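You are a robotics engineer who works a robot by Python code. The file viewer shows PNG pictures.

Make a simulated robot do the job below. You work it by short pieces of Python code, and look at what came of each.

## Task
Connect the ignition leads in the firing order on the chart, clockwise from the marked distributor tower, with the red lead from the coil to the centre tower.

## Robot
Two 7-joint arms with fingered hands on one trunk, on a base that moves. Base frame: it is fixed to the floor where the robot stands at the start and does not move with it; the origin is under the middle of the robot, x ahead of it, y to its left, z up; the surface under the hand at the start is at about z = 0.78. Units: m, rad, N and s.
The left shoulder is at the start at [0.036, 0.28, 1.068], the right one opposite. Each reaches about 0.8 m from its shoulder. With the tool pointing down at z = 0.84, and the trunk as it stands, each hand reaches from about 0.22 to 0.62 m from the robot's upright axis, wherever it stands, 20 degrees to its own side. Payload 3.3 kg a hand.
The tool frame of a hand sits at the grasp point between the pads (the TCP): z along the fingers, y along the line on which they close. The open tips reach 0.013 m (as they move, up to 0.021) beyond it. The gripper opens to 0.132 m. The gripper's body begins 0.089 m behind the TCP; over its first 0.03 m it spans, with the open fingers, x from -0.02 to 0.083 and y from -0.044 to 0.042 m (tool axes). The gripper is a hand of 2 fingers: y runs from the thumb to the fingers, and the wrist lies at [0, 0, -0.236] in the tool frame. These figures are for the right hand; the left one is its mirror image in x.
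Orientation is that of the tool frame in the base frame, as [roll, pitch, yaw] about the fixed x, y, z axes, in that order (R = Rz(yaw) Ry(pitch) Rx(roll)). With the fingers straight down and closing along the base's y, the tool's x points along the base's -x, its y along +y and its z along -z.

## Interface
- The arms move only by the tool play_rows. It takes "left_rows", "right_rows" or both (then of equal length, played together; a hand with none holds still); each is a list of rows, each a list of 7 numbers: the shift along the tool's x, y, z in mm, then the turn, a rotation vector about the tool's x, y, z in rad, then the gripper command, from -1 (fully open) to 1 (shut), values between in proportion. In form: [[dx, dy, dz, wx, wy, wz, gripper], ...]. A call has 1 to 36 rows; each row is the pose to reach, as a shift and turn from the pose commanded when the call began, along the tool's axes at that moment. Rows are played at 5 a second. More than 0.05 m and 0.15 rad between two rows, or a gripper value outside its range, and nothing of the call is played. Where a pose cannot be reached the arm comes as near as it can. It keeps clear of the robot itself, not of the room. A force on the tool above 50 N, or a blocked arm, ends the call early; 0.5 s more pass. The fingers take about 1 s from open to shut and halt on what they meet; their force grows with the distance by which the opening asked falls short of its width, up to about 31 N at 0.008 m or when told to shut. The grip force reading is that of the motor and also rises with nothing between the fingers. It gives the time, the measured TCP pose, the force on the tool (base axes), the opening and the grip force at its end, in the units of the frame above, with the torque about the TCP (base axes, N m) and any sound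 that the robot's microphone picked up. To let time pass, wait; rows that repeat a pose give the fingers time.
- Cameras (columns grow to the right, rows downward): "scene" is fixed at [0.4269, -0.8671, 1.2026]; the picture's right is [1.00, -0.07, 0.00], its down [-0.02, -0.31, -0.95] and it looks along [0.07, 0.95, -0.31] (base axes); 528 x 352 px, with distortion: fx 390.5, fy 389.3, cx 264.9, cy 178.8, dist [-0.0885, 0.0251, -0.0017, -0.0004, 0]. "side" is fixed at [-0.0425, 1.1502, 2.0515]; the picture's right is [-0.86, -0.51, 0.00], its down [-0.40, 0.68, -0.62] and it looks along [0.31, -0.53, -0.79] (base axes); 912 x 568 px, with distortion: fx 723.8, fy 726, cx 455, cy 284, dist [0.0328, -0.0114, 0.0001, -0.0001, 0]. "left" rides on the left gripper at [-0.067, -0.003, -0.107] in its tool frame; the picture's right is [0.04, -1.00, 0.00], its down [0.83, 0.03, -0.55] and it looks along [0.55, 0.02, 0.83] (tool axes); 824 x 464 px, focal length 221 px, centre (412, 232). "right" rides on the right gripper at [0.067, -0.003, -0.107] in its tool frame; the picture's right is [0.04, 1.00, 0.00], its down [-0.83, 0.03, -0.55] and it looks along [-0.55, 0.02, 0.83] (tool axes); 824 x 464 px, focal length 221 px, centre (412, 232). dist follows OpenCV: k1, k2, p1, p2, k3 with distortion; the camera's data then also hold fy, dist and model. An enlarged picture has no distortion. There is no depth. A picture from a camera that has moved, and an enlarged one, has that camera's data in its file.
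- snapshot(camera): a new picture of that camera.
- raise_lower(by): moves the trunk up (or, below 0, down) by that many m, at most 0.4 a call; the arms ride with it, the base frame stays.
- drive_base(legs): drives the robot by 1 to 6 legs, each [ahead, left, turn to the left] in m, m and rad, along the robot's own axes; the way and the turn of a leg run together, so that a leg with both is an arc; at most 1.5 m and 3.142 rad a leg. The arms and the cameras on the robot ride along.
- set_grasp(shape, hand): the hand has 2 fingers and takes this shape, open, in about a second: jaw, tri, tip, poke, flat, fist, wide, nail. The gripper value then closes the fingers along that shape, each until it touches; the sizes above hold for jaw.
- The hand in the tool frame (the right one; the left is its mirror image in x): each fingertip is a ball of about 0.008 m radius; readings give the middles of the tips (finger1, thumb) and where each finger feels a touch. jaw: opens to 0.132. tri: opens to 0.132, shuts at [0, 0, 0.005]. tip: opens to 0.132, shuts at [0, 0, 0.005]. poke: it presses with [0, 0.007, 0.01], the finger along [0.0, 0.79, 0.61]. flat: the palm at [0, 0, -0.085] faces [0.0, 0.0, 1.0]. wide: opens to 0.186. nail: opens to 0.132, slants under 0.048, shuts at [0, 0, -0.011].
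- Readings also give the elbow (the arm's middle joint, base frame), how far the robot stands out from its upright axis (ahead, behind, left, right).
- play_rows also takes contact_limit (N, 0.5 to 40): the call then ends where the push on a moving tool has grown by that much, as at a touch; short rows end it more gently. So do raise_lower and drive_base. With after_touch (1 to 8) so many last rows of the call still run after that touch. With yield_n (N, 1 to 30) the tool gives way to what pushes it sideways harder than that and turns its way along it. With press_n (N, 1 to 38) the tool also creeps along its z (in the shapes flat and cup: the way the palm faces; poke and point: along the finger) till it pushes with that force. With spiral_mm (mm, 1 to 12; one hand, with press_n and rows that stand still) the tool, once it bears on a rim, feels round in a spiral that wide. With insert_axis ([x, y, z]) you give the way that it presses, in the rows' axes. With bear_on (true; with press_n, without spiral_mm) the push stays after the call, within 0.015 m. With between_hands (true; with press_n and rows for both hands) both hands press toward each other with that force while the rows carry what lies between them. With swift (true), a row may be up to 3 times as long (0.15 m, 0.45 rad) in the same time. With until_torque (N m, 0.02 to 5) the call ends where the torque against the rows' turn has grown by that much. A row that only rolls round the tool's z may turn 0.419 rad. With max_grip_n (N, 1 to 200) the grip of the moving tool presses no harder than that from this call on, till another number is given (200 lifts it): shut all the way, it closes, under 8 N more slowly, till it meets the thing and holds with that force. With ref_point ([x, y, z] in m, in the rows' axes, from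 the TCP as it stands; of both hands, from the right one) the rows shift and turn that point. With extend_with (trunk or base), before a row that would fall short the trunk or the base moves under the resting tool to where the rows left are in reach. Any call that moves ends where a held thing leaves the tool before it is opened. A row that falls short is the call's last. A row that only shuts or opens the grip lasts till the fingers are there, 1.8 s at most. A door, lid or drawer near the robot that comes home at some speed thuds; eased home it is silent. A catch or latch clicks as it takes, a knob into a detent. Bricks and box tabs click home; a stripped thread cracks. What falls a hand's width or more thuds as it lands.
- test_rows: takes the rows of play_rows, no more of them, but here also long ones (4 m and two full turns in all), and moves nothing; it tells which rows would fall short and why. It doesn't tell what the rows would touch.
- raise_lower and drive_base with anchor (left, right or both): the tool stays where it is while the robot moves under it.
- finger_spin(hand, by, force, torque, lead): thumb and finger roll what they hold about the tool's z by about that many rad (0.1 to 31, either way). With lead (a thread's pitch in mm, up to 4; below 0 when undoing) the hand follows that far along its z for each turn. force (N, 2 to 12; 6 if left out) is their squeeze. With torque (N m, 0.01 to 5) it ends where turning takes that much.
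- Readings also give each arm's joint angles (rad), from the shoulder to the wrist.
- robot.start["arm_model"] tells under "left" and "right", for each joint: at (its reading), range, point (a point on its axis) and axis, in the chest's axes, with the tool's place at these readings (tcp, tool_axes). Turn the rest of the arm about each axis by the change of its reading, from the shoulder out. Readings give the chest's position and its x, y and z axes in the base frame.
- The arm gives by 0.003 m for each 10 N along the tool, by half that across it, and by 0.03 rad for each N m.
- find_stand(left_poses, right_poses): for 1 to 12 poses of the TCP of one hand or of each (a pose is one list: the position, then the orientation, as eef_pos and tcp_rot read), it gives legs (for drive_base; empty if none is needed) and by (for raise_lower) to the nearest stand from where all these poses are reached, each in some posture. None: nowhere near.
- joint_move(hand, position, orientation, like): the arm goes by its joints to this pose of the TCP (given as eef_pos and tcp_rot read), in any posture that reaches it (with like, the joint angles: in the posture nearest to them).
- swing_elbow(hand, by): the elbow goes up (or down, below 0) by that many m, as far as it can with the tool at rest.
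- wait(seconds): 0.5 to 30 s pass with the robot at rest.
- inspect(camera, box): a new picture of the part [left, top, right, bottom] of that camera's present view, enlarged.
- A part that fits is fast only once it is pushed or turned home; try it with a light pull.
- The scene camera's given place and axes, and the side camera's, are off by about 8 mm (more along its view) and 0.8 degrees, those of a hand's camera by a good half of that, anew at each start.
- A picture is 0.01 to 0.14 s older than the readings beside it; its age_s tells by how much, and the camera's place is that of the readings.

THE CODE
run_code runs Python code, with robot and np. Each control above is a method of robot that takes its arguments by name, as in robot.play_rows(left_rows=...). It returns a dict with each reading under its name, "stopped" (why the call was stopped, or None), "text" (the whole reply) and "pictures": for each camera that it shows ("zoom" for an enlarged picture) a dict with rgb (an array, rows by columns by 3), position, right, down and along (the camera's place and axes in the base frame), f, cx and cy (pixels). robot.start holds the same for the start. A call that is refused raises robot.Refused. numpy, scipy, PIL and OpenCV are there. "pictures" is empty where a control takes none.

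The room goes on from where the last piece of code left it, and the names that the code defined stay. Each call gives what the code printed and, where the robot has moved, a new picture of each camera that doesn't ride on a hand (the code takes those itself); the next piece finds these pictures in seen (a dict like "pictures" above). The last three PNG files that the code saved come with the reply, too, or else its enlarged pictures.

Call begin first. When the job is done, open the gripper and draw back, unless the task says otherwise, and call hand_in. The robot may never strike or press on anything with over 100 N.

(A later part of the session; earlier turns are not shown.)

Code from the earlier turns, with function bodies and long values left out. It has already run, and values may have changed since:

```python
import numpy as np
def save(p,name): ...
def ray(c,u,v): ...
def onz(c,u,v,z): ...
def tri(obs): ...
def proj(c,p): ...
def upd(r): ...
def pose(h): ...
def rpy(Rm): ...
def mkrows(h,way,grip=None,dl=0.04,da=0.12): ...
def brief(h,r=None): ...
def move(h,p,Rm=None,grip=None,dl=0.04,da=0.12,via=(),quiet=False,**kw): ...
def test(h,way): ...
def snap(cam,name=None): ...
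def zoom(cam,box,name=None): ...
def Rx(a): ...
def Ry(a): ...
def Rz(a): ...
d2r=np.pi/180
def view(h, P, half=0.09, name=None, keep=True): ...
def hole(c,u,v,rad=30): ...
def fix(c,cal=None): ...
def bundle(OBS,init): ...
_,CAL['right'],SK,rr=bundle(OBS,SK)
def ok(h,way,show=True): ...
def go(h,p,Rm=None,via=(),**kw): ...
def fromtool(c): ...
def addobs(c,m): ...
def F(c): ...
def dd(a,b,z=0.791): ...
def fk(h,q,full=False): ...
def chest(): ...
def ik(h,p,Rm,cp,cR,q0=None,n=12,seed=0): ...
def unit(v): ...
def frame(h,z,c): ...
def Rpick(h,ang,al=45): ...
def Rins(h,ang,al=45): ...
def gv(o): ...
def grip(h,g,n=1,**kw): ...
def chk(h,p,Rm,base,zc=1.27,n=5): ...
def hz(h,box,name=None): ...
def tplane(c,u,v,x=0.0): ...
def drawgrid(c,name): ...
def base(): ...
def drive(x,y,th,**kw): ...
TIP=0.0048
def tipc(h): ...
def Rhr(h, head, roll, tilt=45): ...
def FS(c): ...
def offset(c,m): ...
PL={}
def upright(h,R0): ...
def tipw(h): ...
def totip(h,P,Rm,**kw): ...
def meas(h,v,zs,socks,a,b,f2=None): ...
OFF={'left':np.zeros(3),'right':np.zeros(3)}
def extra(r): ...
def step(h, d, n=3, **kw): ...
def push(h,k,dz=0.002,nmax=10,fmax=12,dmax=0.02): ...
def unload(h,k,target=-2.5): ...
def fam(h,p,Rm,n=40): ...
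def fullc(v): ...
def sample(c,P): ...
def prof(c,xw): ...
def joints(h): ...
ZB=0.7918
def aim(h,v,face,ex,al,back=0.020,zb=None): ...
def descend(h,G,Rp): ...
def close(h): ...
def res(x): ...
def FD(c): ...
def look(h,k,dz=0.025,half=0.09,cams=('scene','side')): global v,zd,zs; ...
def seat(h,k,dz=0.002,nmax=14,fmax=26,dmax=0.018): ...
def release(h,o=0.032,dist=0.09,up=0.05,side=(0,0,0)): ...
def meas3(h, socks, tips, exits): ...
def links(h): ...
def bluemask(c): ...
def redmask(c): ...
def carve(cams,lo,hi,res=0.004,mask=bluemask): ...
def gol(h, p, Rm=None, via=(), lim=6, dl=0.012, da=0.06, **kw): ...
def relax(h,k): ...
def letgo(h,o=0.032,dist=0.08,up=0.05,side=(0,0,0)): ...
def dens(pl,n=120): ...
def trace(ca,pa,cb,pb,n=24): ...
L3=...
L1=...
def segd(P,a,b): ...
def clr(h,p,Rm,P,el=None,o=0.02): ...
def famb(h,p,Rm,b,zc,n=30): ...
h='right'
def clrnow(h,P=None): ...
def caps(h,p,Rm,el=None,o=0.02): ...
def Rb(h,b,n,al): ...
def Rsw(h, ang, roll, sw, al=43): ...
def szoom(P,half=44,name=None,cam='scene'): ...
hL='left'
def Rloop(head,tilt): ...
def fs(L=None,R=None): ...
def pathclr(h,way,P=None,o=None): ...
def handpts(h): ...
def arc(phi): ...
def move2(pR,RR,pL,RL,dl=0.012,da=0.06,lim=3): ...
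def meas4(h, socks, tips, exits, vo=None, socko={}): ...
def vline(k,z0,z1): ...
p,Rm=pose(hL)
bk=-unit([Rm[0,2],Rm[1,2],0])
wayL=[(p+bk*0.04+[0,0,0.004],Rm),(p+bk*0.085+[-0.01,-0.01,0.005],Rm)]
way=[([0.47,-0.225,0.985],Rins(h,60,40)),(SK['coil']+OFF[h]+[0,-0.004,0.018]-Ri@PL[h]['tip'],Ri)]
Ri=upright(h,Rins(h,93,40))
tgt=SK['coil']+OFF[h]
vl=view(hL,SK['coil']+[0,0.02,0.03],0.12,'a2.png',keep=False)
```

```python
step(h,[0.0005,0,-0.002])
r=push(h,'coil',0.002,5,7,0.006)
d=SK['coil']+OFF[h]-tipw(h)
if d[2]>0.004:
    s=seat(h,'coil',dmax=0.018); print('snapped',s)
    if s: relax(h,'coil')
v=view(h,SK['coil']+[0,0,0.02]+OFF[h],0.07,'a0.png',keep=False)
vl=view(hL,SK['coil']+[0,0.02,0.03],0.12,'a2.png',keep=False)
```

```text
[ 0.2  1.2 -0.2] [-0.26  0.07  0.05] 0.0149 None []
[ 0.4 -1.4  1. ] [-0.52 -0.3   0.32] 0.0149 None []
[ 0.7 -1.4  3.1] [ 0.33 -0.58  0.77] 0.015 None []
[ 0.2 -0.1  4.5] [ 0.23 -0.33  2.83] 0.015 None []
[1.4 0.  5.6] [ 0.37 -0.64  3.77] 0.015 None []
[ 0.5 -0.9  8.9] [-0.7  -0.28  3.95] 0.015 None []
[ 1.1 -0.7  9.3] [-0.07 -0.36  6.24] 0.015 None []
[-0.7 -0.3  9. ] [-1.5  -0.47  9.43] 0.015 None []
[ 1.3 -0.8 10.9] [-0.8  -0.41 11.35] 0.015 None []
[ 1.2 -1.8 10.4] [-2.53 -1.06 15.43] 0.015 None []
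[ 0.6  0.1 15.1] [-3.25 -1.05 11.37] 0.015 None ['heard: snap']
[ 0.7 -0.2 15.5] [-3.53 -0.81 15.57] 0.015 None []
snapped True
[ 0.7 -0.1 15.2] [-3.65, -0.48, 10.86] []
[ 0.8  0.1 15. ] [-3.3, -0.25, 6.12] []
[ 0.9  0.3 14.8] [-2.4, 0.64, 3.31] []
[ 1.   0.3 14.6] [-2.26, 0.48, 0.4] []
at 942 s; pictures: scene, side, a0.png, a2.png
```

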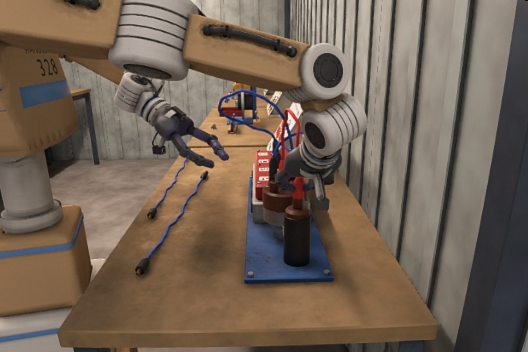

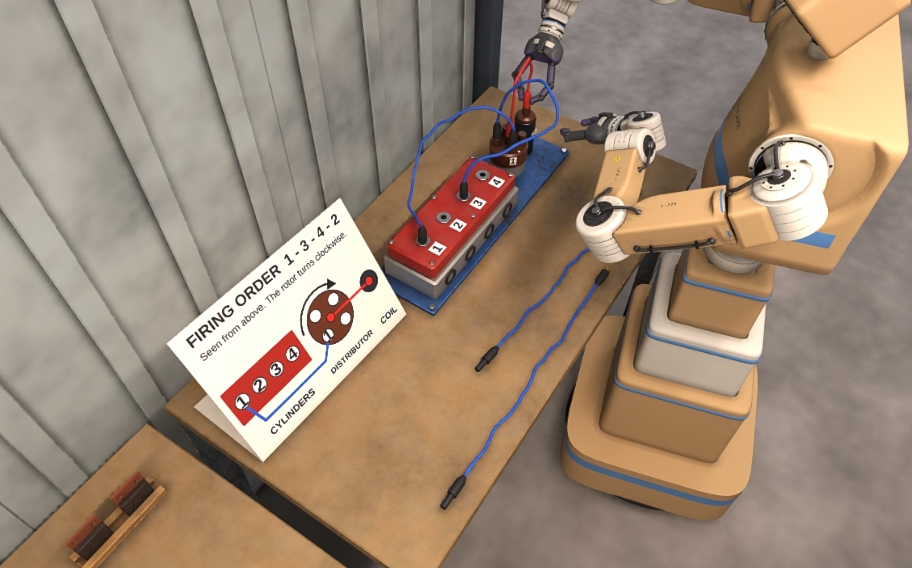

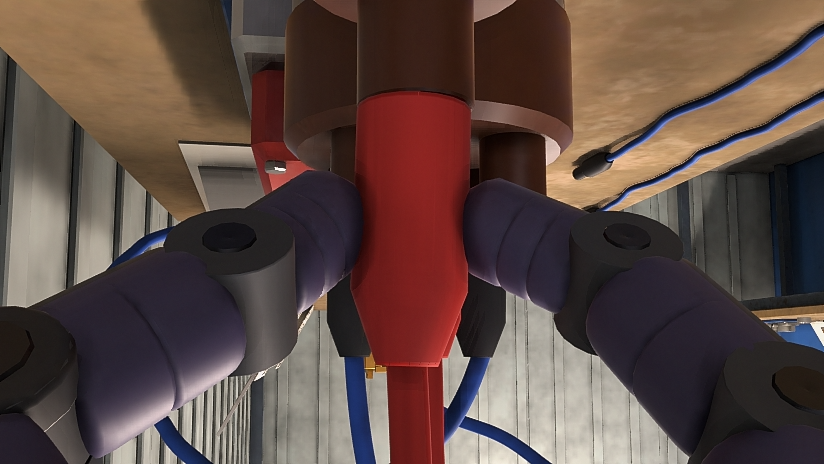

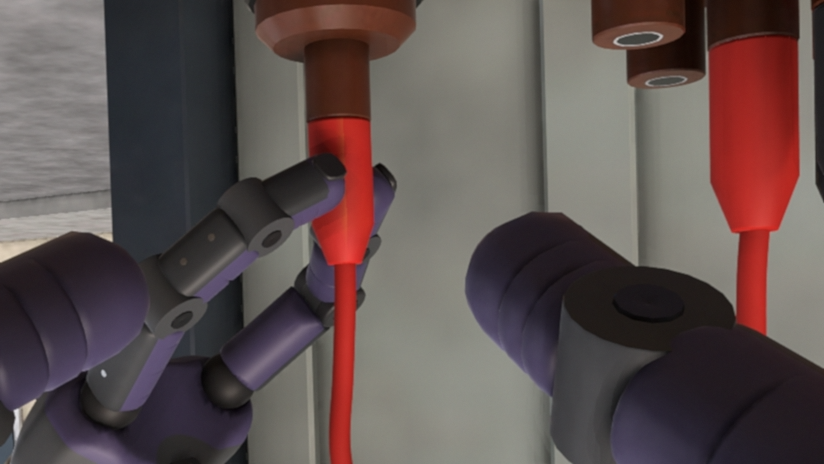

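```python
letgo(h,o=0.034,dist=0.07,up=0.03,side=(-0.02,0,0))
gol(h,[0.42,-0.30,1.02],Rins(h,70,40),lim=4,dl=0.02); joints(h)
zs=szoom(np.array([0.5,-0.1,1.0]),90,'a1.png'); zd=szoom(np.array([0.5,-0.06,0.99]),110,'a2.png',cam='side')
vl=view(hL,[0.52,-0.1,1.02],0.2,'a0.png',keep=False)
```

```text
right t 942.9 pos [0.535, -0.1723, 0.9527] rot [3.083, 0.868, -1.562] F [0.1, 0.4, 0.7] T [0.0, 0.02, 0.01] open 0.0345 gf 0.1 stop None
  tips [[0.0004, 0.0256, 0.0057], [0.0009, -0.0256, 0.0054]]
right t 946.8 pos [0.5216, -0.2441, 0.9807] rot [3.083, 0.868, -1.563] F [0.0, 0.8, 0.3] T [0.0, 0.0, 0.01] open 0.034 gf 0.0 stop None
right t 952.2 pos [0.4191, -0.2995, 1.0196] rot [3.138, 0.867, -1.921] F [-0.4, 0.5, -0.2] T [-0.04, -0.04, 0.01] open 0.0339 gf 0.0 stop None
right [1.018, 1.517, -1.164, 1.955, -0.679, 0.363, -0.459] elbow [0.1473, -0.5982, 1.2517]
at 952 s; pictures: scene, side, a1.png, a2.png, a0.png
```

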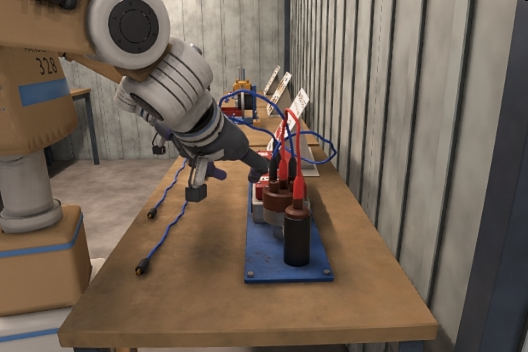

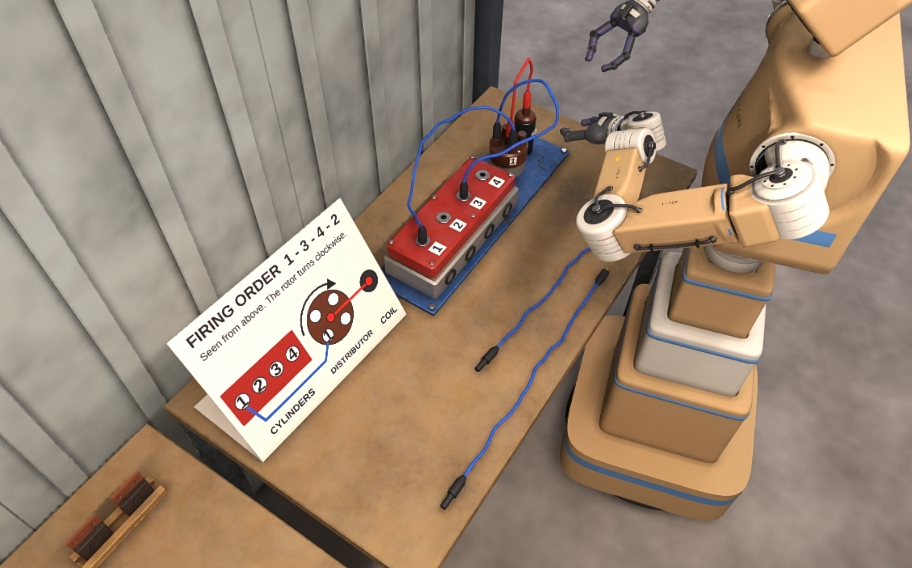

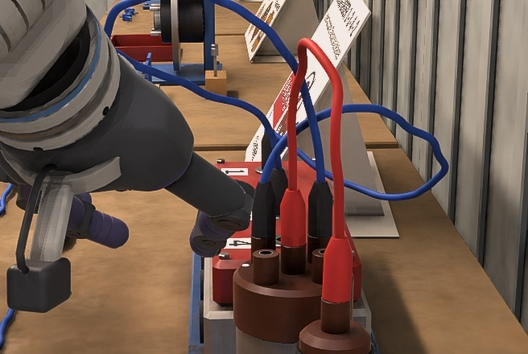

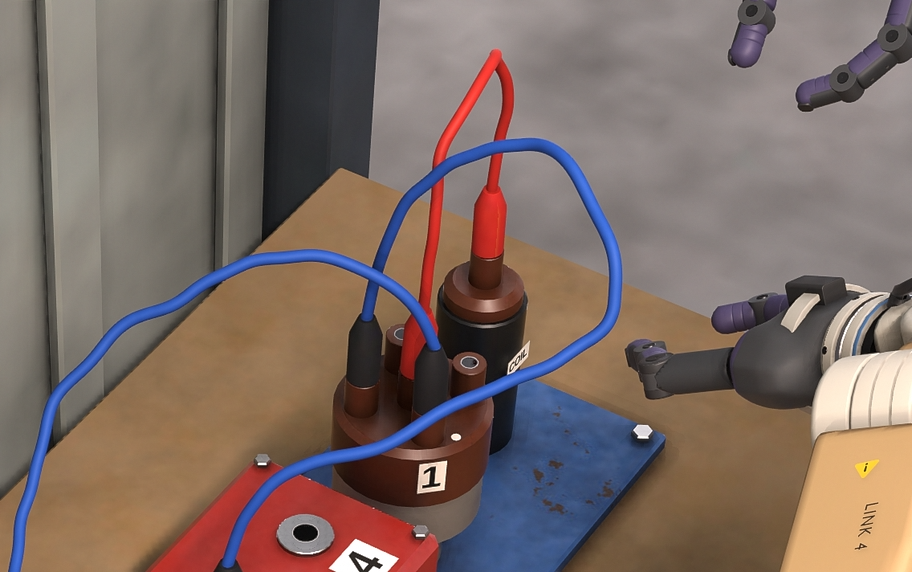

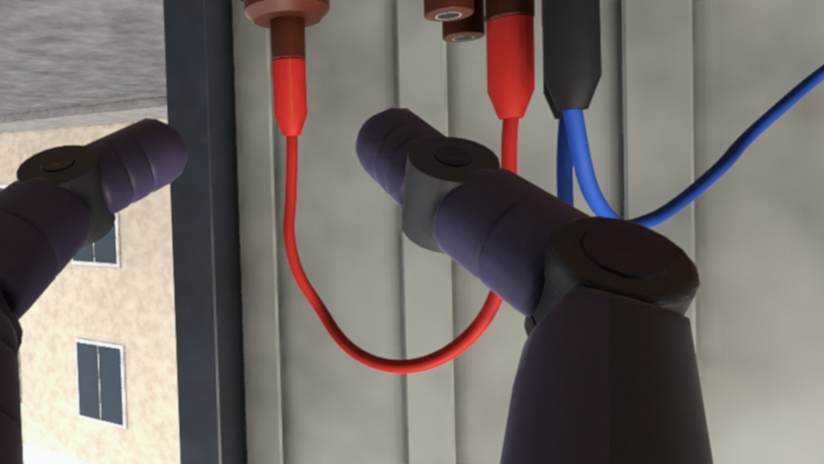

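```python
fl=F(vl); fl['position']=fl['position']-OFF['left']
LR=trace(FS(zs),[(293,188),(292,150),(292,110),(298,80),(303,55),(303,42),(315,48),(333,72),(338,100),(335,150),(337,200),(339,237)],fl,[(510,120),(509,170),(505,250),(490,305),(460,345),(405,367),(360,355),(320,310),(293,255),(290,200),(292,137)],n=16)
print(LR.round(3))
BOOTS={k:vline(k,SK[k][2]-0.02,SK[k][2]+0.036) for k in ['T1','T3','C','coil','c3','c1']}
OBS=np.vstack([dens(L3,80),dens(L1,60),dens(LR,50)]+list(BOOTS.values()))
for hd in [-10,5,20,35]:
    for ti in [55,65,75,85]:
        R_=Rins(h,hd,90-ti); out=[]
        for dz in (0.021,0.056):
            p_=SK['c4']+[0,0,dz]-R_[:,2]*TIP; c=clr(h,p_,R_,OBS,None,0.017); out.append(min((b,a) for a,b in c.items()))
        print(hd,ti,out)
```

```text
[[ 0.516 -0.055  0.975]
 [ 0.515 -0.056  0.994]
 [ 0.515 -0.057  1.013]
 [ 0.514 -0.059  1.032]
 [ 0.517 -0.064  1.051]
 [ 0.518 -0.074  1.067]
 [ 0.518 -0.088  1.079]
 [ 0.518 -0.105  1.088]
 [ 0.522 -0.124  1.087]
 [ 0.527 -0.14   1.08 ]
 [ 0.53  -0.154  1.068]
 [ 0.53  -0.163  1.051]
 [ 0.529 -0.169  1.033]
 [ 0.529 -0.17   1.014]
 [ 0.531 -0.17   0.995]
 [ 0.532 -0.169  0.976]]
-10 55 [(0.004, 'wr'), (-0.009, 'palm')]
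-10 65 [(0.027, 'fmid'), (0.003, 'fmid')]
-10 75 [(0.032, 'fmid'), (0.007, 'fmid')]
-10 85 [(0.034, 'fmid'), (0.01, 'fmid')]
5 55 [(-0.003, 'wr'), (-0.029, 'wr')]
5 65 [(0.025, 'wr'), (-0.004, 'wr')]
5 75 [(0.031, 'tmid'), (0.014, 'fmid')]
5 85 [(0.031, 'tmid'), (0.016, 'fmid')]
20 55 [(0.0, 'wr'), (-0.025, 'wr')]
20 65 [(0.021, 'tmid'), (-0.0, 'wr')]
20 75 [(0.02, 'tmid'), (0.019, 'tprox')]
20 85 [(0.019, 'tprox'), (0.019, 'tprox')]
35 55 [(0.017, 'palm'), (0.001, 'wr')]
35 65 [(0.014, 'tprox'), (0.011, 'tprox')]
35 75 [(0.012, 'tprox'), (0.011, 'tprox')]
35 85 [(0.011, 'tprox'), (0.011, 'tprox')]
at 952 s; pictures: none, as the robot has not moved
```

```python
wayL=[([0.34,-0.04,0.96],Rloop(-26,56)),([0.34,0.10,0.97],Rloop(-22,48)),([0.34,0.19,1.05],Rloop(-20,42)),([0.34,0.22,1.18],Rloop(-20,40))]
pathclr(hL,wayL); print(ok(hL,wayL))
for q,Rq in wayL: gol(hL,q,Rq,lim=4,dl=0.02)
gol(h,[0.40,-0.2,1.18],Rhr(h,70,-130,38),via=[([0.40,-0.28,1.12],Rhr(h,70,-170,42))],lim=4,dl=0.02); joints(h)
drive(-0.18,-0.06,10)
drive(-0.14,0.45,5); joints(h)
G=np.array([0.306,0.425,ZB]); Rp=Rpick(h,85,15)
print(chk(h,G-Rp[:,2]*TIP,Rp,(-0.14,0.45,5),1.265), chk(h,G+[0,0,0.1],Rp,(-0.14,0.45,5),1.265))
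```

```text
path clearance [(0.068, 'tprox'), (0.087, 'tmid'), (0.102, 'fmid'), (0.132, 'ftip')]
True
left t 955.3 pos [0.3398, -0.0409, 0.961] rot [-3.135, -0.981, -0.461] F [0.3, 0.0, -0.3] T [0.03, 0.0, 0.0] open 0.0384 gf 0.1 stop None
left t 961.2 pos [0.3405, 0.0986, 0.9698] rot [3.137, -0.839, -0.377] F [-0.8, -0.9, -0.1] T [-0.01, 0.01, 0.0] open 0.0384 gf 0.1 stop None
left t 966.5 pos [0.3401, 0.1914, 1.05] rot [3.137, -0.732, -0.347] F [-0.4, -0.1, -0.2] T [0.0, 0.02, 0.01] open 0.0384 gf 0.0 stop None
left t 972.2 pos [0.3404, 0.2186, 1.1796] rot [-3.139, -0.693, -0.349] F [-0.6, 0.3, 0.6] T [-0.01, -0.01, -0.03] open 0.0384 gf 0.1 stop None
right t 981.1 pos [0.4007, -0.2, 1.1783] rot [2.597, 0.399, -2.906] F [0.0, -0.1, 0.4] T [-0.02, 0.01, 0.0] open 0.0339 gf 0.0 stop None
right [1.782, 1.063, -1.096, 2.046, -1.415, 0.353, 1.038] elbow [0.2517, -0.5253, 1.309]
base [-0.1827, -0.0565, 0.176] stop None L [0.2123, 0.198, 1.1798] R [0.2503, -0.2213, 1.1773]
base [-0.1404, 0.448, 0.081] stop None L [0.2751, 0.6671, 1.1792] R [0.2772, 0.2443, 1.1771]
right [1.782, 1.063, -1.096, 2.049, -1.415, 0.351, 1.038] elbow [0.0836, -0.0594, 1.3061]
('0.22', array([ 0.98,  0.05, -1.03,  0.8 , -1.24, -0.54,  2.16]), array([0.16, 0.2 , 1.11])) ('0.17', array([ 1.34,  0.16, -1.47,  1.18, -1.3 , -0.13,  2.7 ]), array([0.19, 0.18, 1.2 ]))
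at 986 s; pictures: scene, side
```

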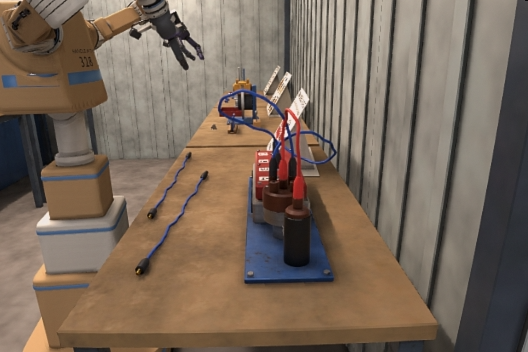

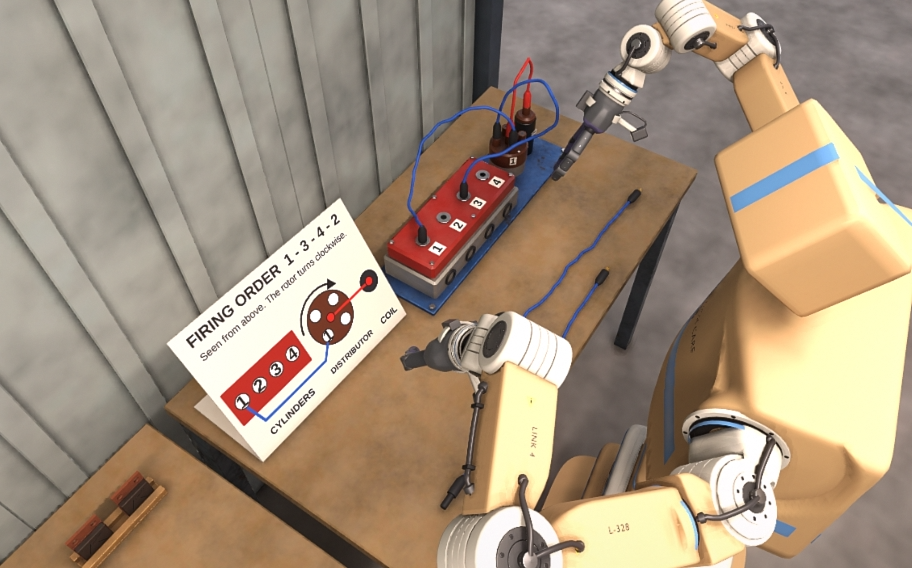

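```python
drive(-0.11,0.45,5)
way=[([0.31,0.34,1.03],Rhr(h,80,-80,30)),([0.305,0.41,0.92],Rhr(h,85,-25,20)),([0.305,0.42,0.855],Rpick(h,85,17))]
print(ok(h,way)); pathclr(h,way)
for q,Rq in way: gol(h,q,Rq,lim=4,dl=0.02,da=0.1); clrnow(h)
v=view(h,G,0.10,'a0.png',keep=False)
```

```text
base [-0.1123, 0.445, 0.089] stop None L [0.3067, 0.6694, 1.1793] R [0.307, 0.2473, 1.1788]
True
path clearance [(0.201, 'tprox'), (0.207, 'fprox'), (0.197, 'fprox')]
right t 995.7 pos [0.3112, 0.3403, 1.0264] rot [2.627, -0.087, 2.815] F [0.8, 0.5, 0.2] T [0.01, -0.02, 0.03] open 0.0339 gf 0.1 stop None
clear {'ftip': 0.239, 'fmid': 0.244, 'fprox': 0.259, 'ttip': 0.237, 'tmid': 0.24, 'tprox': 0.239, 'palm': 0.231, 'cam': 0.295, 'wr': 0.225, 'fore': 0.187}
right [1.592, 0.747, -1.456, 1.895, -1.166, 0.12, 1.625] elbow [0.1841, 0.0154, 1.2709]
right t 1001.3 pos [0.3044, 0.4084, 0.9203] rot [2.991, -0.319, 1.942] F [-0.2, 0.7, 0.2] T [0.0, 0.0, 0.02] open 0.0339 gf 0.1 stop None
clear {'ftip': 0.22, 'fmid': 0.207, 'fprox': 0.207, 'ttip': 0.265, 'tmid': 0.27, 'tprox': 0.266, 'palm': 0.221, 'cam': 0.287, 'wr': 0.23, 'fore': 0.176}
right [1.403, 0.363, -1.525, 1.578, -1.204, -0.093, 2.471] elbow [0.2214, 0.1185, 1.2166]
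right t 1004.3 pos [0.3059, 0.4215, 0.8571] rot [3.139, -0.3, 1.488] F [-0.1, 0.0, 0.4] T [0.02, -0.01, -0.03] open 0.0339 gf 0.0 stop None
clear {'ftip': 0.217, 'fmid': 0.198, 'fprox': 0.197, 'ttip': 0.275, 'tmid': 0.282, 'tprox': 0.266, 'palm': 0.206, 'cam': 0.252, 'wr': 0.211, 'fore': 0.179}
right [1.262, 0.248, -1.529, 1.365, -1.175, -0.199, 2.761] elbow [0.2134, 0.1495, 1.1777]
at 1004 s; pictures: scene, side, a0.png
```

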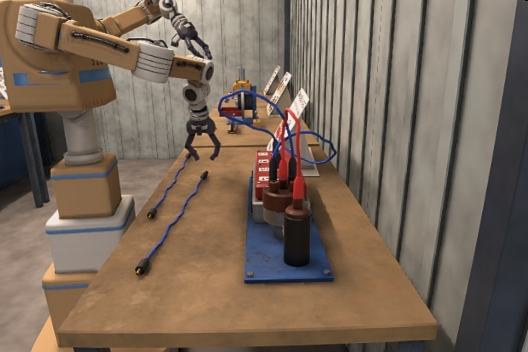

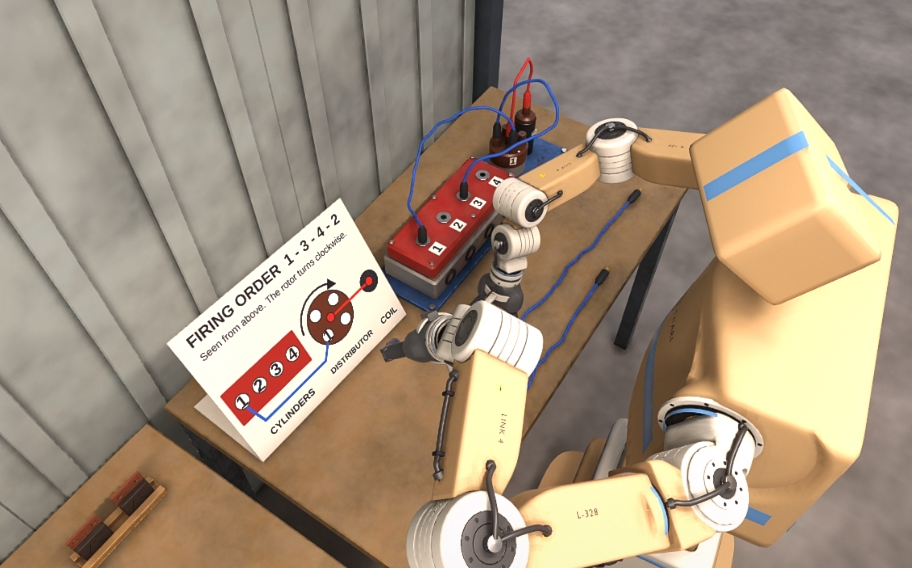

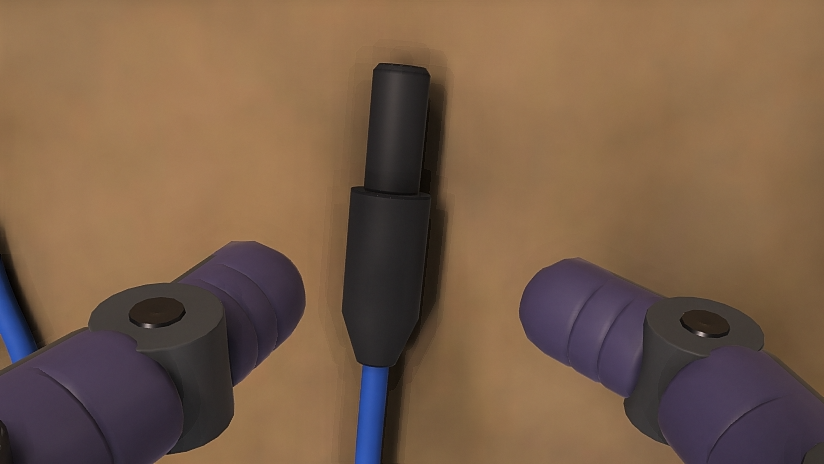

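```python
al=16
G,Rp=aim(h,v,(391,192),(376,362),al,back=0.021)
v=descend(h,G,Rp); joints(h)
close(h)
v=view(h,tipc(h),0.08,'a0.png',keep=False)
PL[h]=dict(tip=np.array([0.048*np.cos(al*d2r),0,0.0048+0.048*np.sin(al*d2r)]),ax=np.array([np.cos(al*d2r),0,np.sin(al*d2r)]))
way=[([0.305,0.42,0.83],Rsw(h,85,-15,3,al)),([0.315,0.41,0.88],Rsw(h,88,-55,15,al)),([0.34,0.39,0.93],Rsw(h,92,-88,45,al)),([0.38,0.34,0.96],Rsw(h,100,-90,90,al))]
print(ok(h,way)); pathclr(h,way)
```

```text
face [0.3025 0.4361 0.7918] exit [0.297  0.3954 0.7918] len 0.041093516168264566 heading 82.26901275847139
right t 1005.5 pos [0.2986, 0.4132, 0.8071] rot [3.141, -0.277, 1.434] F [-0.6, 0.6, 0.6] T [0.01, -0.02, 0.02] open 0.0339 gf 0.1 stop None
right t 1007.8 pos [0.3002, 0.4128, 0.7957] rot [3.141, -0.277, 1.434] F [-0.4, -0.3, 1.1] T [-0.03, 0.02, 0.0] open 0.0339 gf 0.1 stop stopped in row 9 (right hand): the force on the tool changed by as much as was asked; the commanded pose now lies on the row's line, as far along as the tool got
tipc [0.3004 0.4141 0.7911] err [ 0.7079 -1.1759 -0.717 ]
right [1.14, 0.223, -1.576, 1.244, -1.054, -0.262, 2.684] elbow [0.1997, 0.1563, 1.1406]
right t 1009.6 pos [0.3014, 0.413, 0.7956] rot [3.141, -0.277, 1.434] F [0.7, -0.9, -0.1] T [0.03, -0.02, 0.0] open 0.0198 gf 0.1 stop None
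  tips [[-0.0002, 0.0177, 0.0055], [0.0001, -0.0183, 0.0046]]
right t 1010.8 pos [0.3014, 0.4131, 0.7955] rot [3.141, -0.277, 1.434] F [-0.3, 0.8, 0.7] T [-0.03, 0.01, -0.02] open 0.0142 gf 30.6 stop None
  tips [[-0.0002, 0.0155, 0.0052], [0.0008, -0.0131, 0.0038]]
[[-0.0003, 0.01, 0.0053], [-0.0004, -0.0081, 0.0039]]
True
path clearance [(0.203, 'fprox'), (0.212, 'fmid'), (0.198, 'ttip'), (0.144, 'ttip')]
at 1011 s; pictures: scene, side, a0.png
```

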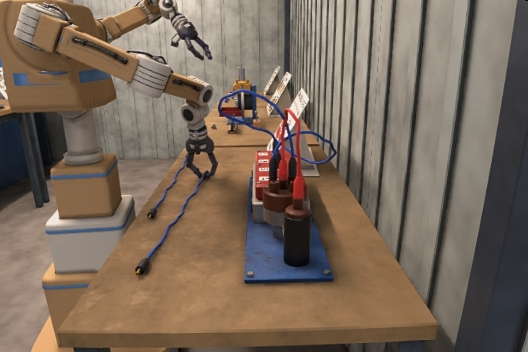

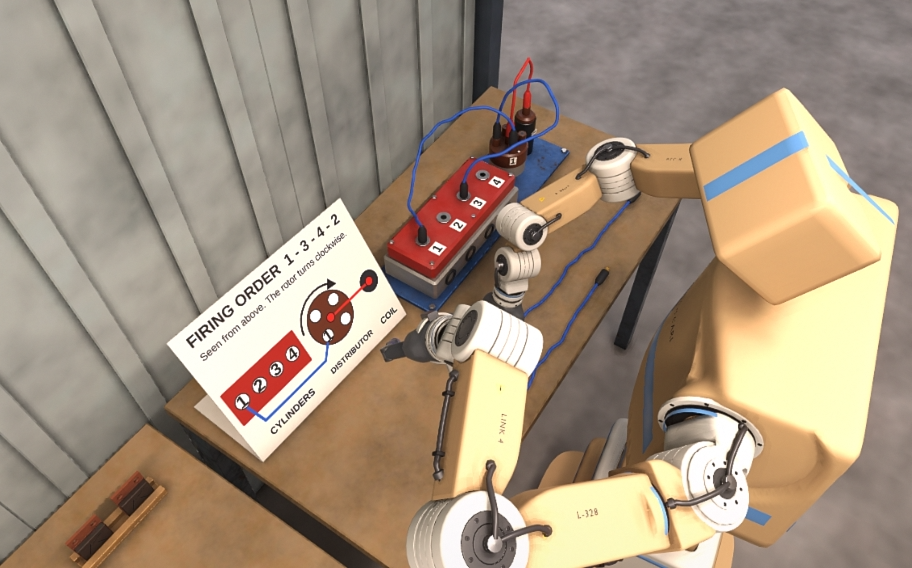

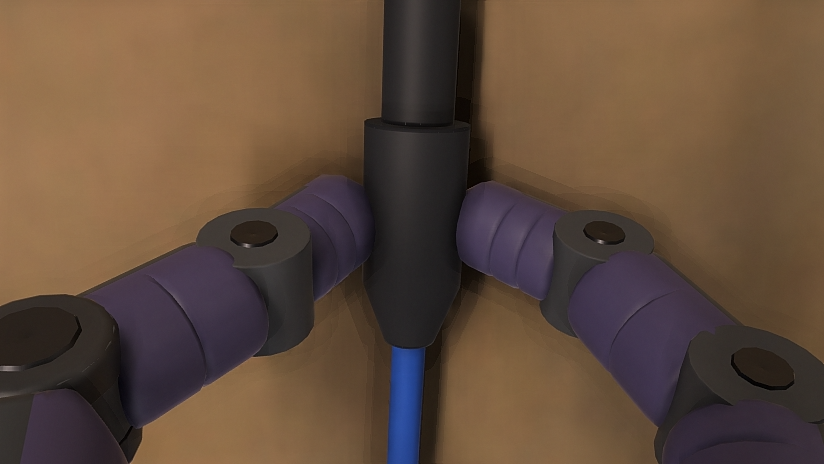

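```python
for q,Rq in way: gol(h,q,Rq,lim=4,dl=0.02,da=0.1); joints(h)
v=view(h,tipc(h),0.14,'a0.png',keep=False)
zs=szoom(np.array([0.35,0.1,0.92]),120,'a1.png')
```

```text
right t 1012.8 pos [0.3045, 0.4207, 0.8291] rot [2.875, -0.218, 1.56] F [0.1, 0.3, -1.0] T [0.0, -0.01, -0.01] open 0.014 gf 31.2 stop None
right [1.185, 0.227, -1.606, 1.529, -1.112, -0.586, 2.829] elbow [0.204, 0.1562, 1.1545]
right t 1016.6 pos [0.3151, 0.4083, 0.8821] rot [2.222, 0.098, 1.763] F [0.3, -1.4, -0.9] T [0.05, 0.03, 0.02] open 0.0143 gf 31.2 stop None
right [0.93, 0.216, -1.59, 1.819, -1.042, -1.583, 2.491] elbow [0.1669, 0.1542, 1.0879]
right t 1019.6 pos [0.3397, 0.3922, 0.9287] rot [1.865, 0.737, 1.986] F [0.5, 0.2, -1.0] T [0.03, 0.01, -0.04] open 0.0145 gf 30.3 stop None
right [1.162, 0.105, -2.093, 1.784, -1.213, -1.88, 2.485] elbow [0.1976, 0.1877, 1.1303]
right t 1023.4 pos [0.3786, 0.3392, 0.9617] rot [-3.123, 1.292, -2.95] F [0.1, -0.2, -0.2] T [0.03, 0.0, 0.01] open 0.0146 gf 31.2 stop None
right [1.367, 0.253, -2.128, 1.939, -1.21, -1.698, 1.709] elbow [0.2162, 0.143, 1.1868]
at 1025 s; pictures: scene, side, a0.png, a1.png
```

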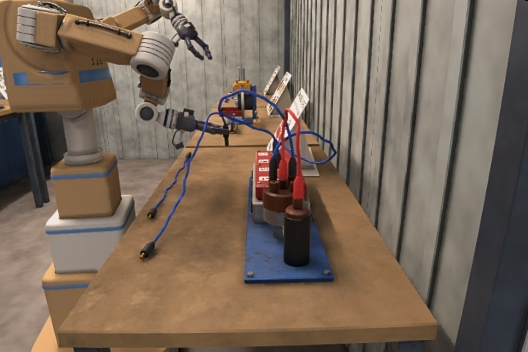

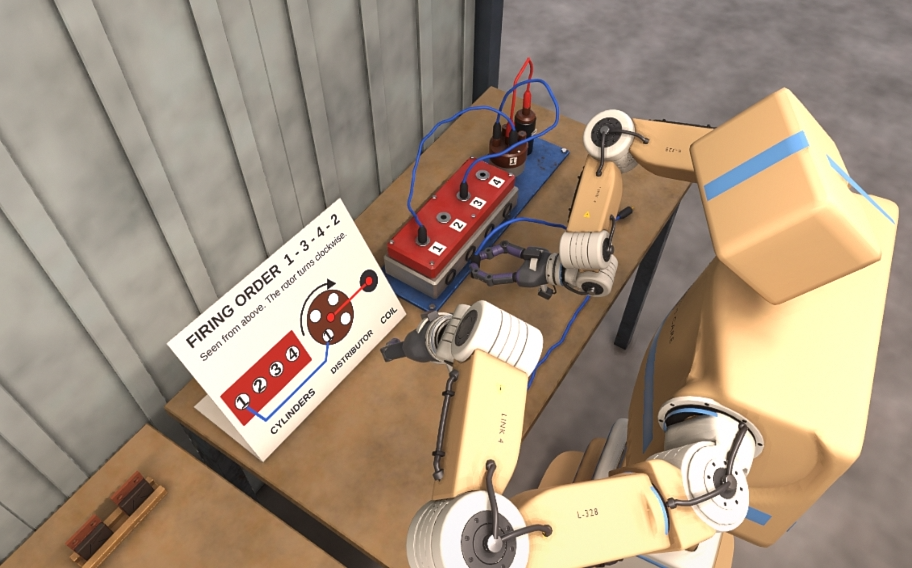

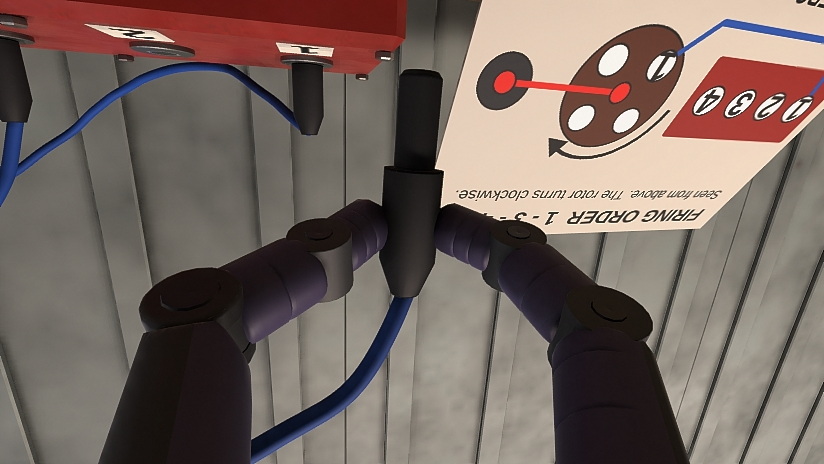

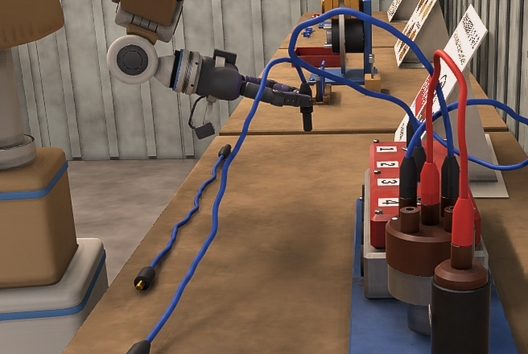

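```python
Ri=Rins(h,15,al)
gol(h,[0.425,0.33,0.905],Ri,lim=4,dl=0.02); joints(h)
drive(-0.115,0.31,5,contact_limit=4); clrnow(h)
zs=szoom(np.array([0.38,0.05,0.93]),120,'a1.png'); zd=szoom(np.array([0.4,0.05,0.95]),170,'a2.png',cam='side')
```

```text
right hand would fall short: row 1 (row 1: joint 3, 5 at its end (1 is at the shoulder); short by 0.039 m and 0.052 rad; another posture of the arm reaches the last pose; with extend_with the robot looks for a place from which the rows are in reach)
right fingertips at the last pose, as now bent (base frame): [[0.425, 0.344, 0.903], [0.432, 0.318, 0.903]]
Traceback (most recent call last):
  File "code180", line 2, in <module>
    gol(h,[0.425,0.33,0.905],Ri,lim=4,dl=0.02); joints(h)
    ~~~^^^^^^^^^^^^^^^^^^^^^^^^^^^^^^^^^^^^^^^
  File "code93", line 5, in gol
    if not ok(h,[(q,Rq)]): raise RuntimeError('not reachable')
                           ^^^^^^^^^^^^^^^^^^^^^^^^^^^^^^^^^^^
RuntimeError: not reachable
at 1025 s; pictures: scene, side
```

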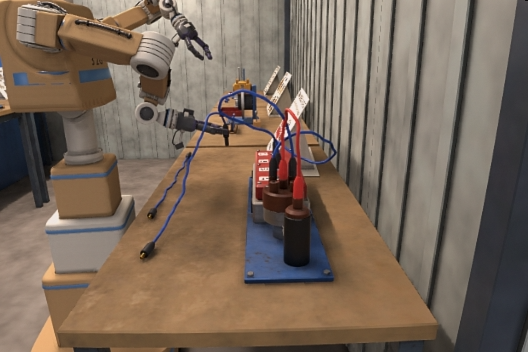

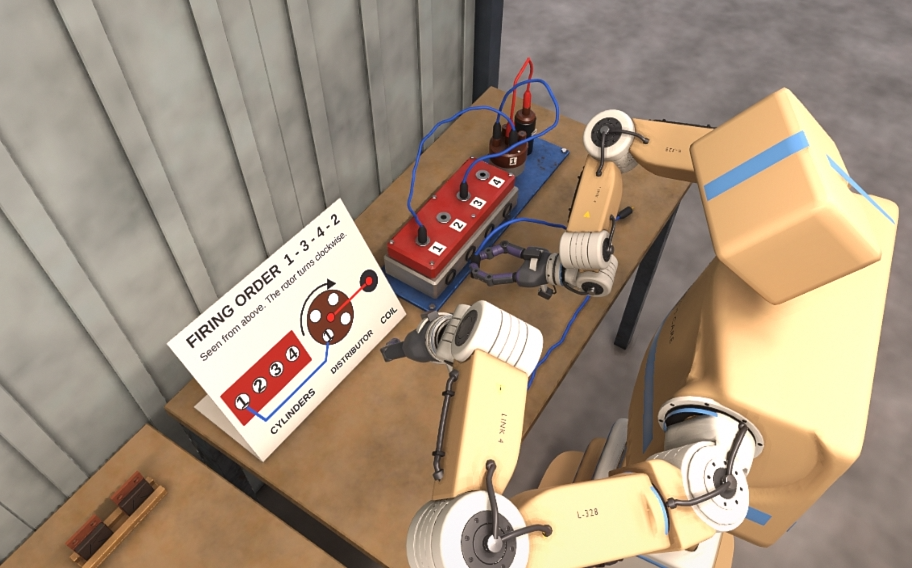

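```python
p,Rm=pose(h)
for el,q,m in fam(h,p,Rm,30)[::2]: print(el.round(2),q.round(2),round(m,2))
for w in [[([0.41,0.24,0.93],Ri),([0.425,0.16,0.905],Ri)],[([0.40,0.28,0.95],Ri),([0.425,0.2,0.91],Ri),([0.425,0.1,0.91],Ri)]]:
    print(ok(h,w))
pc=SK['c4']+[0,0,0.035]
for b in [(-0.11,0.445,5),(-0.11,0.35,5),(-0.11,0.28,5),(-0.11,0.28,20),(-0.13,0.2,15)]:
    print(b,chk(h,pc,Ri,b,1.265,n=8))
```

```text
[0.23 0.17 1.25] [ 1.6   0.15 -2.53  2.01 -0.32 -1.63  1.24] 0.04
[0.22 0.15 1.21] [ 1.46  0.23 -2.26  1.97 -0.91 -1.66  1.55] 0.3
[0.21 0.14 1.17] [ 1.26  0.27 -1.98  1.9  -1.47 -1.74  1.82] 0.0
[0.11 0.09 1.05] [ 0.69  0.44 -1.75  1.91  1.47 -0.87 -1.32] 0.0
[0.1  0.08 1.04] [ 0.64  0.45 -1.68  1.91  1.42 -0.85 -1.34] 0.04
[-0.11  0.28  1.  ] [-0.25 -0.4  -0.14  2.01  0.08 -0.49 -2.03] 0.0
[-0.11  0.28  1.  ] [-0.25 -0.4  -0.14  2.01  0.08 -0.49 -2.03] 0.0
[0.02 0.1  0.99] [ 0.23  0.35 -1.1   1.96  1.03 -0.67 -1.53] 0.44
[-0.02  0.12  0.98] [ 0.08  0.24 -0.87  1.98  0.84 -0.61 -1.63] 0.54
[-0.04  0.14  0.98] [ 0.01  0.18 -0.76  1.98  0.75 -0.58 -1.68] 0.53
[-0.05  0.15  0.97] [-0.03  0.12 -0.68  1.99  0.67 -0.57 -1.72] 0.52
right hand would fall short: row 2, 3 (row 2: joint 3, 5 at its end (1 is at the shoulder); short by 0.046 m and 0.035 rad; another posture of the arm reaches the last pose; with extend_with the robot looks for a place from which the rows are in reach)
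right fingertips at the last pose, as now bent (base frame): [[0.425, 0.174, 0.902], [0.432, 0.148, 0.902]]
False
right hand would fall short: row 1, 2, 3 (row 1: joint 3, 5 at its end (1 is at the shoulder); short by 0.012 m and 0.017 rad; another posture of the arm reaches the last pose; with extend_with the robot looks for a place from which the rows are in reach)
right fingertips at the last pose, as now bent (base frame): [[0.425, 0.114, 0.907], [0.432, 0.088, 0.907]]
False
(-0.11, 0.445, 5) ('1.24', array([ 0.38,  0.87, -0.62,  1.28, -0.02,  0.03, -0.61]), array([ 0.05, -0.04,  1.09]))
(-0.11, 0.35, 5) ('1.09', array([ 0.69,  0.88, -1.28,  1.42,  0.33, -0.27, -0.39]), array([ 0.09, -0.12,  1.11]))
(-0.11, 0.28, 5) ('1.06', array([ 0.72,  0.73, -1.31,  1.45,  0.38, -0.42, -0.48]), array([ 0.11, -0.16,  1.09]))
(-0.11, 0.28, 20) ('0.78', array([ 0.36,  1.06, -1.14,  1.73,  0.64, -0.51, -0.52]), array([ 0.15, -0.18,  1.11]))
(-0.13, 0.2, 15) ('0.94', array([ 0.31,  0.54, -0.67,  1.56,  0.33, -0.49, -0.94]), array([ 0.1 , -0.17,  1.02]))
at 1025 s; pictures: scene, side
```

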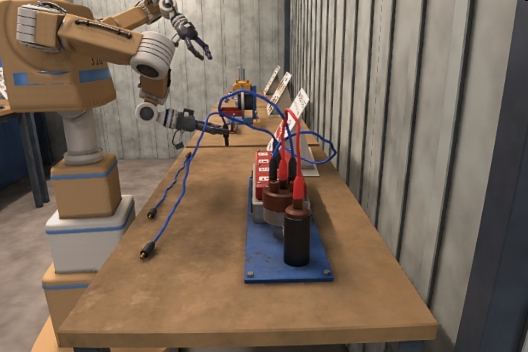

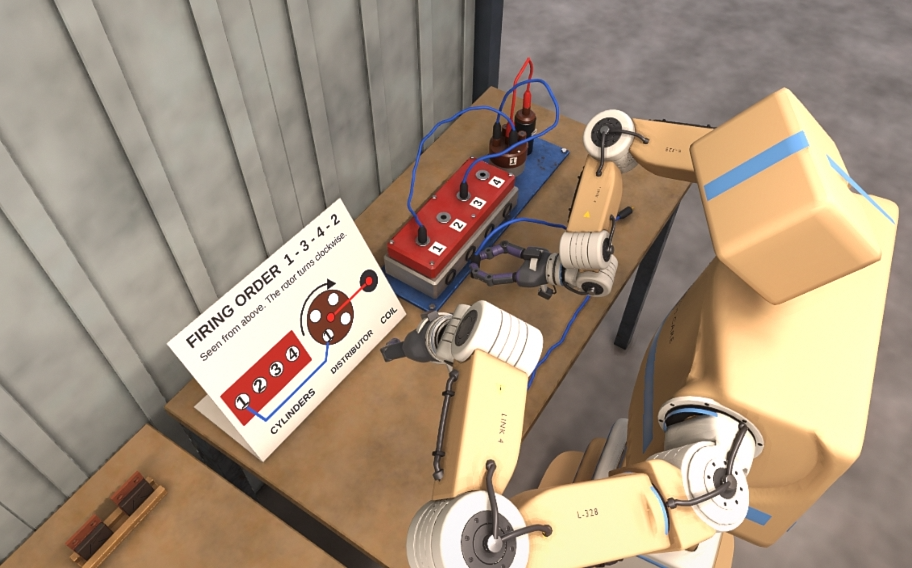

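```python
for hd,ti,P in [(40,74,[0.38,0.34,0.96]),(55,74,[0.38,0.34,0.96]),(35,55,[0.38,0.30,0.96]),(40,74,[0.36,0.28,1.0])]:
    R_=Rins(h,hd,90-ti); print(hd,ti,ok(h,[(P,R_)],show=False))
    f=fam(h,P,R_,40)
    for el,q,m in f[::3]: print('  ',el.round(2),q.round(2),round(m,2))
```

```text
40 74 False
   [0.18 0.02 1.2 ] [ 1.4   0.67 -2.57  1.9   0.97 -0.51 -0.34] 0.0
   [0.16 0.   1.18] [ 1.29  0.77 -2.35  1.91  0.83 -0.46 -0.41] 0.22
   [ 0.11 -0.03  1.13] [ 0.89  0.9  -1.74  1.94  0.5  -0.38 -0.58] 0.58
   [ 0.07 -0.03  1.09] [ 0.53  0.88 -1.22  1.95  0.24 -0.35 -0.71] 0.57
   [ 0.04 -0.02  1.07] [ 0.36  0.82 -0.96  1.95  0.09 -0.34 -0.79] 0.56
   [ 0.03 -0.01  1.05] [ 0.26  0.76 -0.79  1.95 -0.01 -0.33 -0.84] 0.56
   [0.   0.02 1.03] [ 0.13  0.63 -0.54  1.95 -0.2  -0.34 -0.93] 0.57
   [-0.02  0.06  1.  ] [ 0.02  0.41 -0.24  1.94 -0.46 -0.37 -1.07] 0.58
   [-0.02  0.25  0.99] [ 0.12 -0.3   0.58  1.86 -1.27 -0.64 -1.46] 0.1
55 74 False
   [0.17 0.   1.22] [ 1.47  0.74 -2.56  1.74  0.79 -0.1  -0.22] 0.01
   [ 0.16 -0.01  1.21] [ 1.4   0.8  -2.42  1.75  0.68 -0.07 -0.27] 0.15
   [ 0.1  -0.04  1.14] [ 0.89  0.96 -1.58  1.79  0.19  0.02 -0.52] 0.73
   [ 0.09 -0.04  1.13] [ 0.72  0.95 -1.32  1.79  0.05  0.02 -0.59] 0.72
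   [ 0.06 -0.03  1.09] [ 0.49  0.88 -0.95  1.79 -0.18  0.02 -0.7 ] 0.73
   [ 0.04 -0.01  1.06] [ 0.33  0.77 -0.63  1.78 -0.4  -0.01 -0.81] 0.74
   [0.02 0.03 1.02] [ 0.2   0.54 -0.24  1.75 -0.74 -0.08 -0.98] 0.72
   [0.02 0.14 0.99] [ 0.21  0.11  0.31  1.66 -1.29 -0.34 -1.25] 0.18
   [0.03 0.14 0.99] [ 0.22  0.08  0.34  1.65 -1.32 -0.36 -1.26] 0.14
35 55 False
   [ 0.17 -0.01  1.27] [ 1.71  0.81 -2.46  2.08  0.2  -0.64  0.11] 0.11
   [ 0.11 -0.04  1.18] [ 1.05  1.   -1.52  2.08 -0.23 -0.65 -0.13] 0.43
   [ 0.09 -0.04  1.14] [ 0.75  0.96 -1.11  2.08 -0.4  -0.66 -0.21] 0.43
   [ 0.08 -0.03  1.11] [ 0.62  0.91 -0.92  2.07 -0.49 -0.67 -0.26] 0.44
   [ 0.07 -0.02  1.09] [ 0.47  0.83 -0.69  2.07 -0.61 -0.69 -0.33] 0.44
   [ 0.06 -0.01  1.07] [ 0.39  0.76 -0.55  2.07 -0.7  -0.71 -0.38] 0.45
   [0.03 0.07 1.01] [ 0.22  0.38 -0.06  2.04 -1.09 -0.82 -0.58] 0.37
   [0.03 0.15 0.99] [ 0.23  0.06  0.26  2.01 -1.4  -0.94 -0.74] 0.06
40 74 False
   [ 0.13 -0.05  1.23] [ 1.52  0.98 -2.57  2.1   0.84 -0.36 -0.43] 0.0
   [ 0.11 -0.06  1.22] [ 1.4   1.06 -2.37  2.11  0.72 -0.34 -0.46] 0.2
   [ 0.06 -0.08  1.17] [ 0.81  1.17 -1.57  2.12  0.37 -0.3  -0.56] 0.39
   [ 0.04 -0.08  1.15] [ 0.58  1.15 -1.26  2.13  0.26 -0.3  -0.59] 0.39
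   [ 0.03 -0.07  1.14] [ 0.42  1.12 -1.04  2.13  0.16 -0.29 -0.62] 0.39
   [ 0.01 -0.07  1.12] [ 0.25  1.07 -0.81  2.13  0.05 -0.29 -0.65] 0.39
   [-0.01 -0.05  1.08] [ 0.06  0.93 -0.48  2.13 -0.17 -0.29 -0.71] 0.39
   [-0.03 -0.01  1.04] [-0.06  0.68 -0.15  2.12 -0.49 -0.31 -0.8 ] 0.39
   [-0.01  0.17  0.98] [ 0.11 -0.05  0.61  2.06 -1.45 -0.51 -1.03] 0.01
at 1025 s; pictures: scene, side
```

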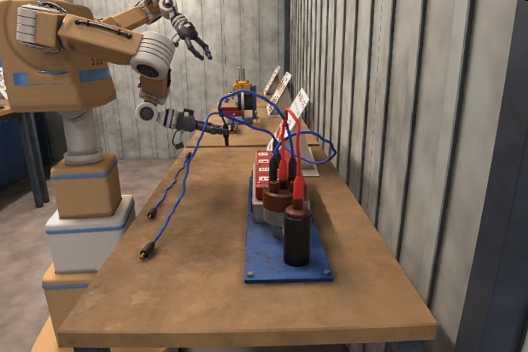

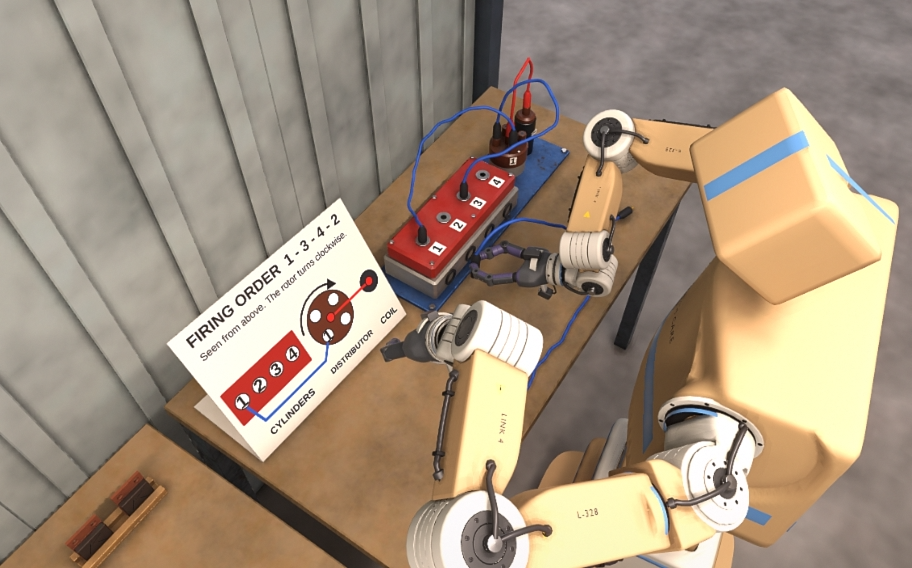

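```python
for w in [[([0.37,0.33,0.96],Rins(h,12,42)),([0.38,0.30,0.95],Rins(h,40,40)),([0.40,0.27,0.93],Rins(h,38,16)),([0.425,0.22,0.905],Rins(h,18,16))],
          [([0.37,0.33,0.96],Rins(h,12,32)),([0.38,0.30,0.95],Rins(h,32,32)),([0.40,0.27,0.93],Rins(h,32,16)),([0.425,0.22,0.905],Rins(h,18,16))]]:
    print(ok(h,w),ok(h,w+[([0.425,0.06,0.92],Ri),(SK['c4']+[-0.06,0,0.06],Ri),(SK['c4']+[0,0,0.06],Ri),(SK['c4']+[0,0,0.01],Ri)]))
```

```text
True True
True True
at 1025 s; pictures: scene, side
```

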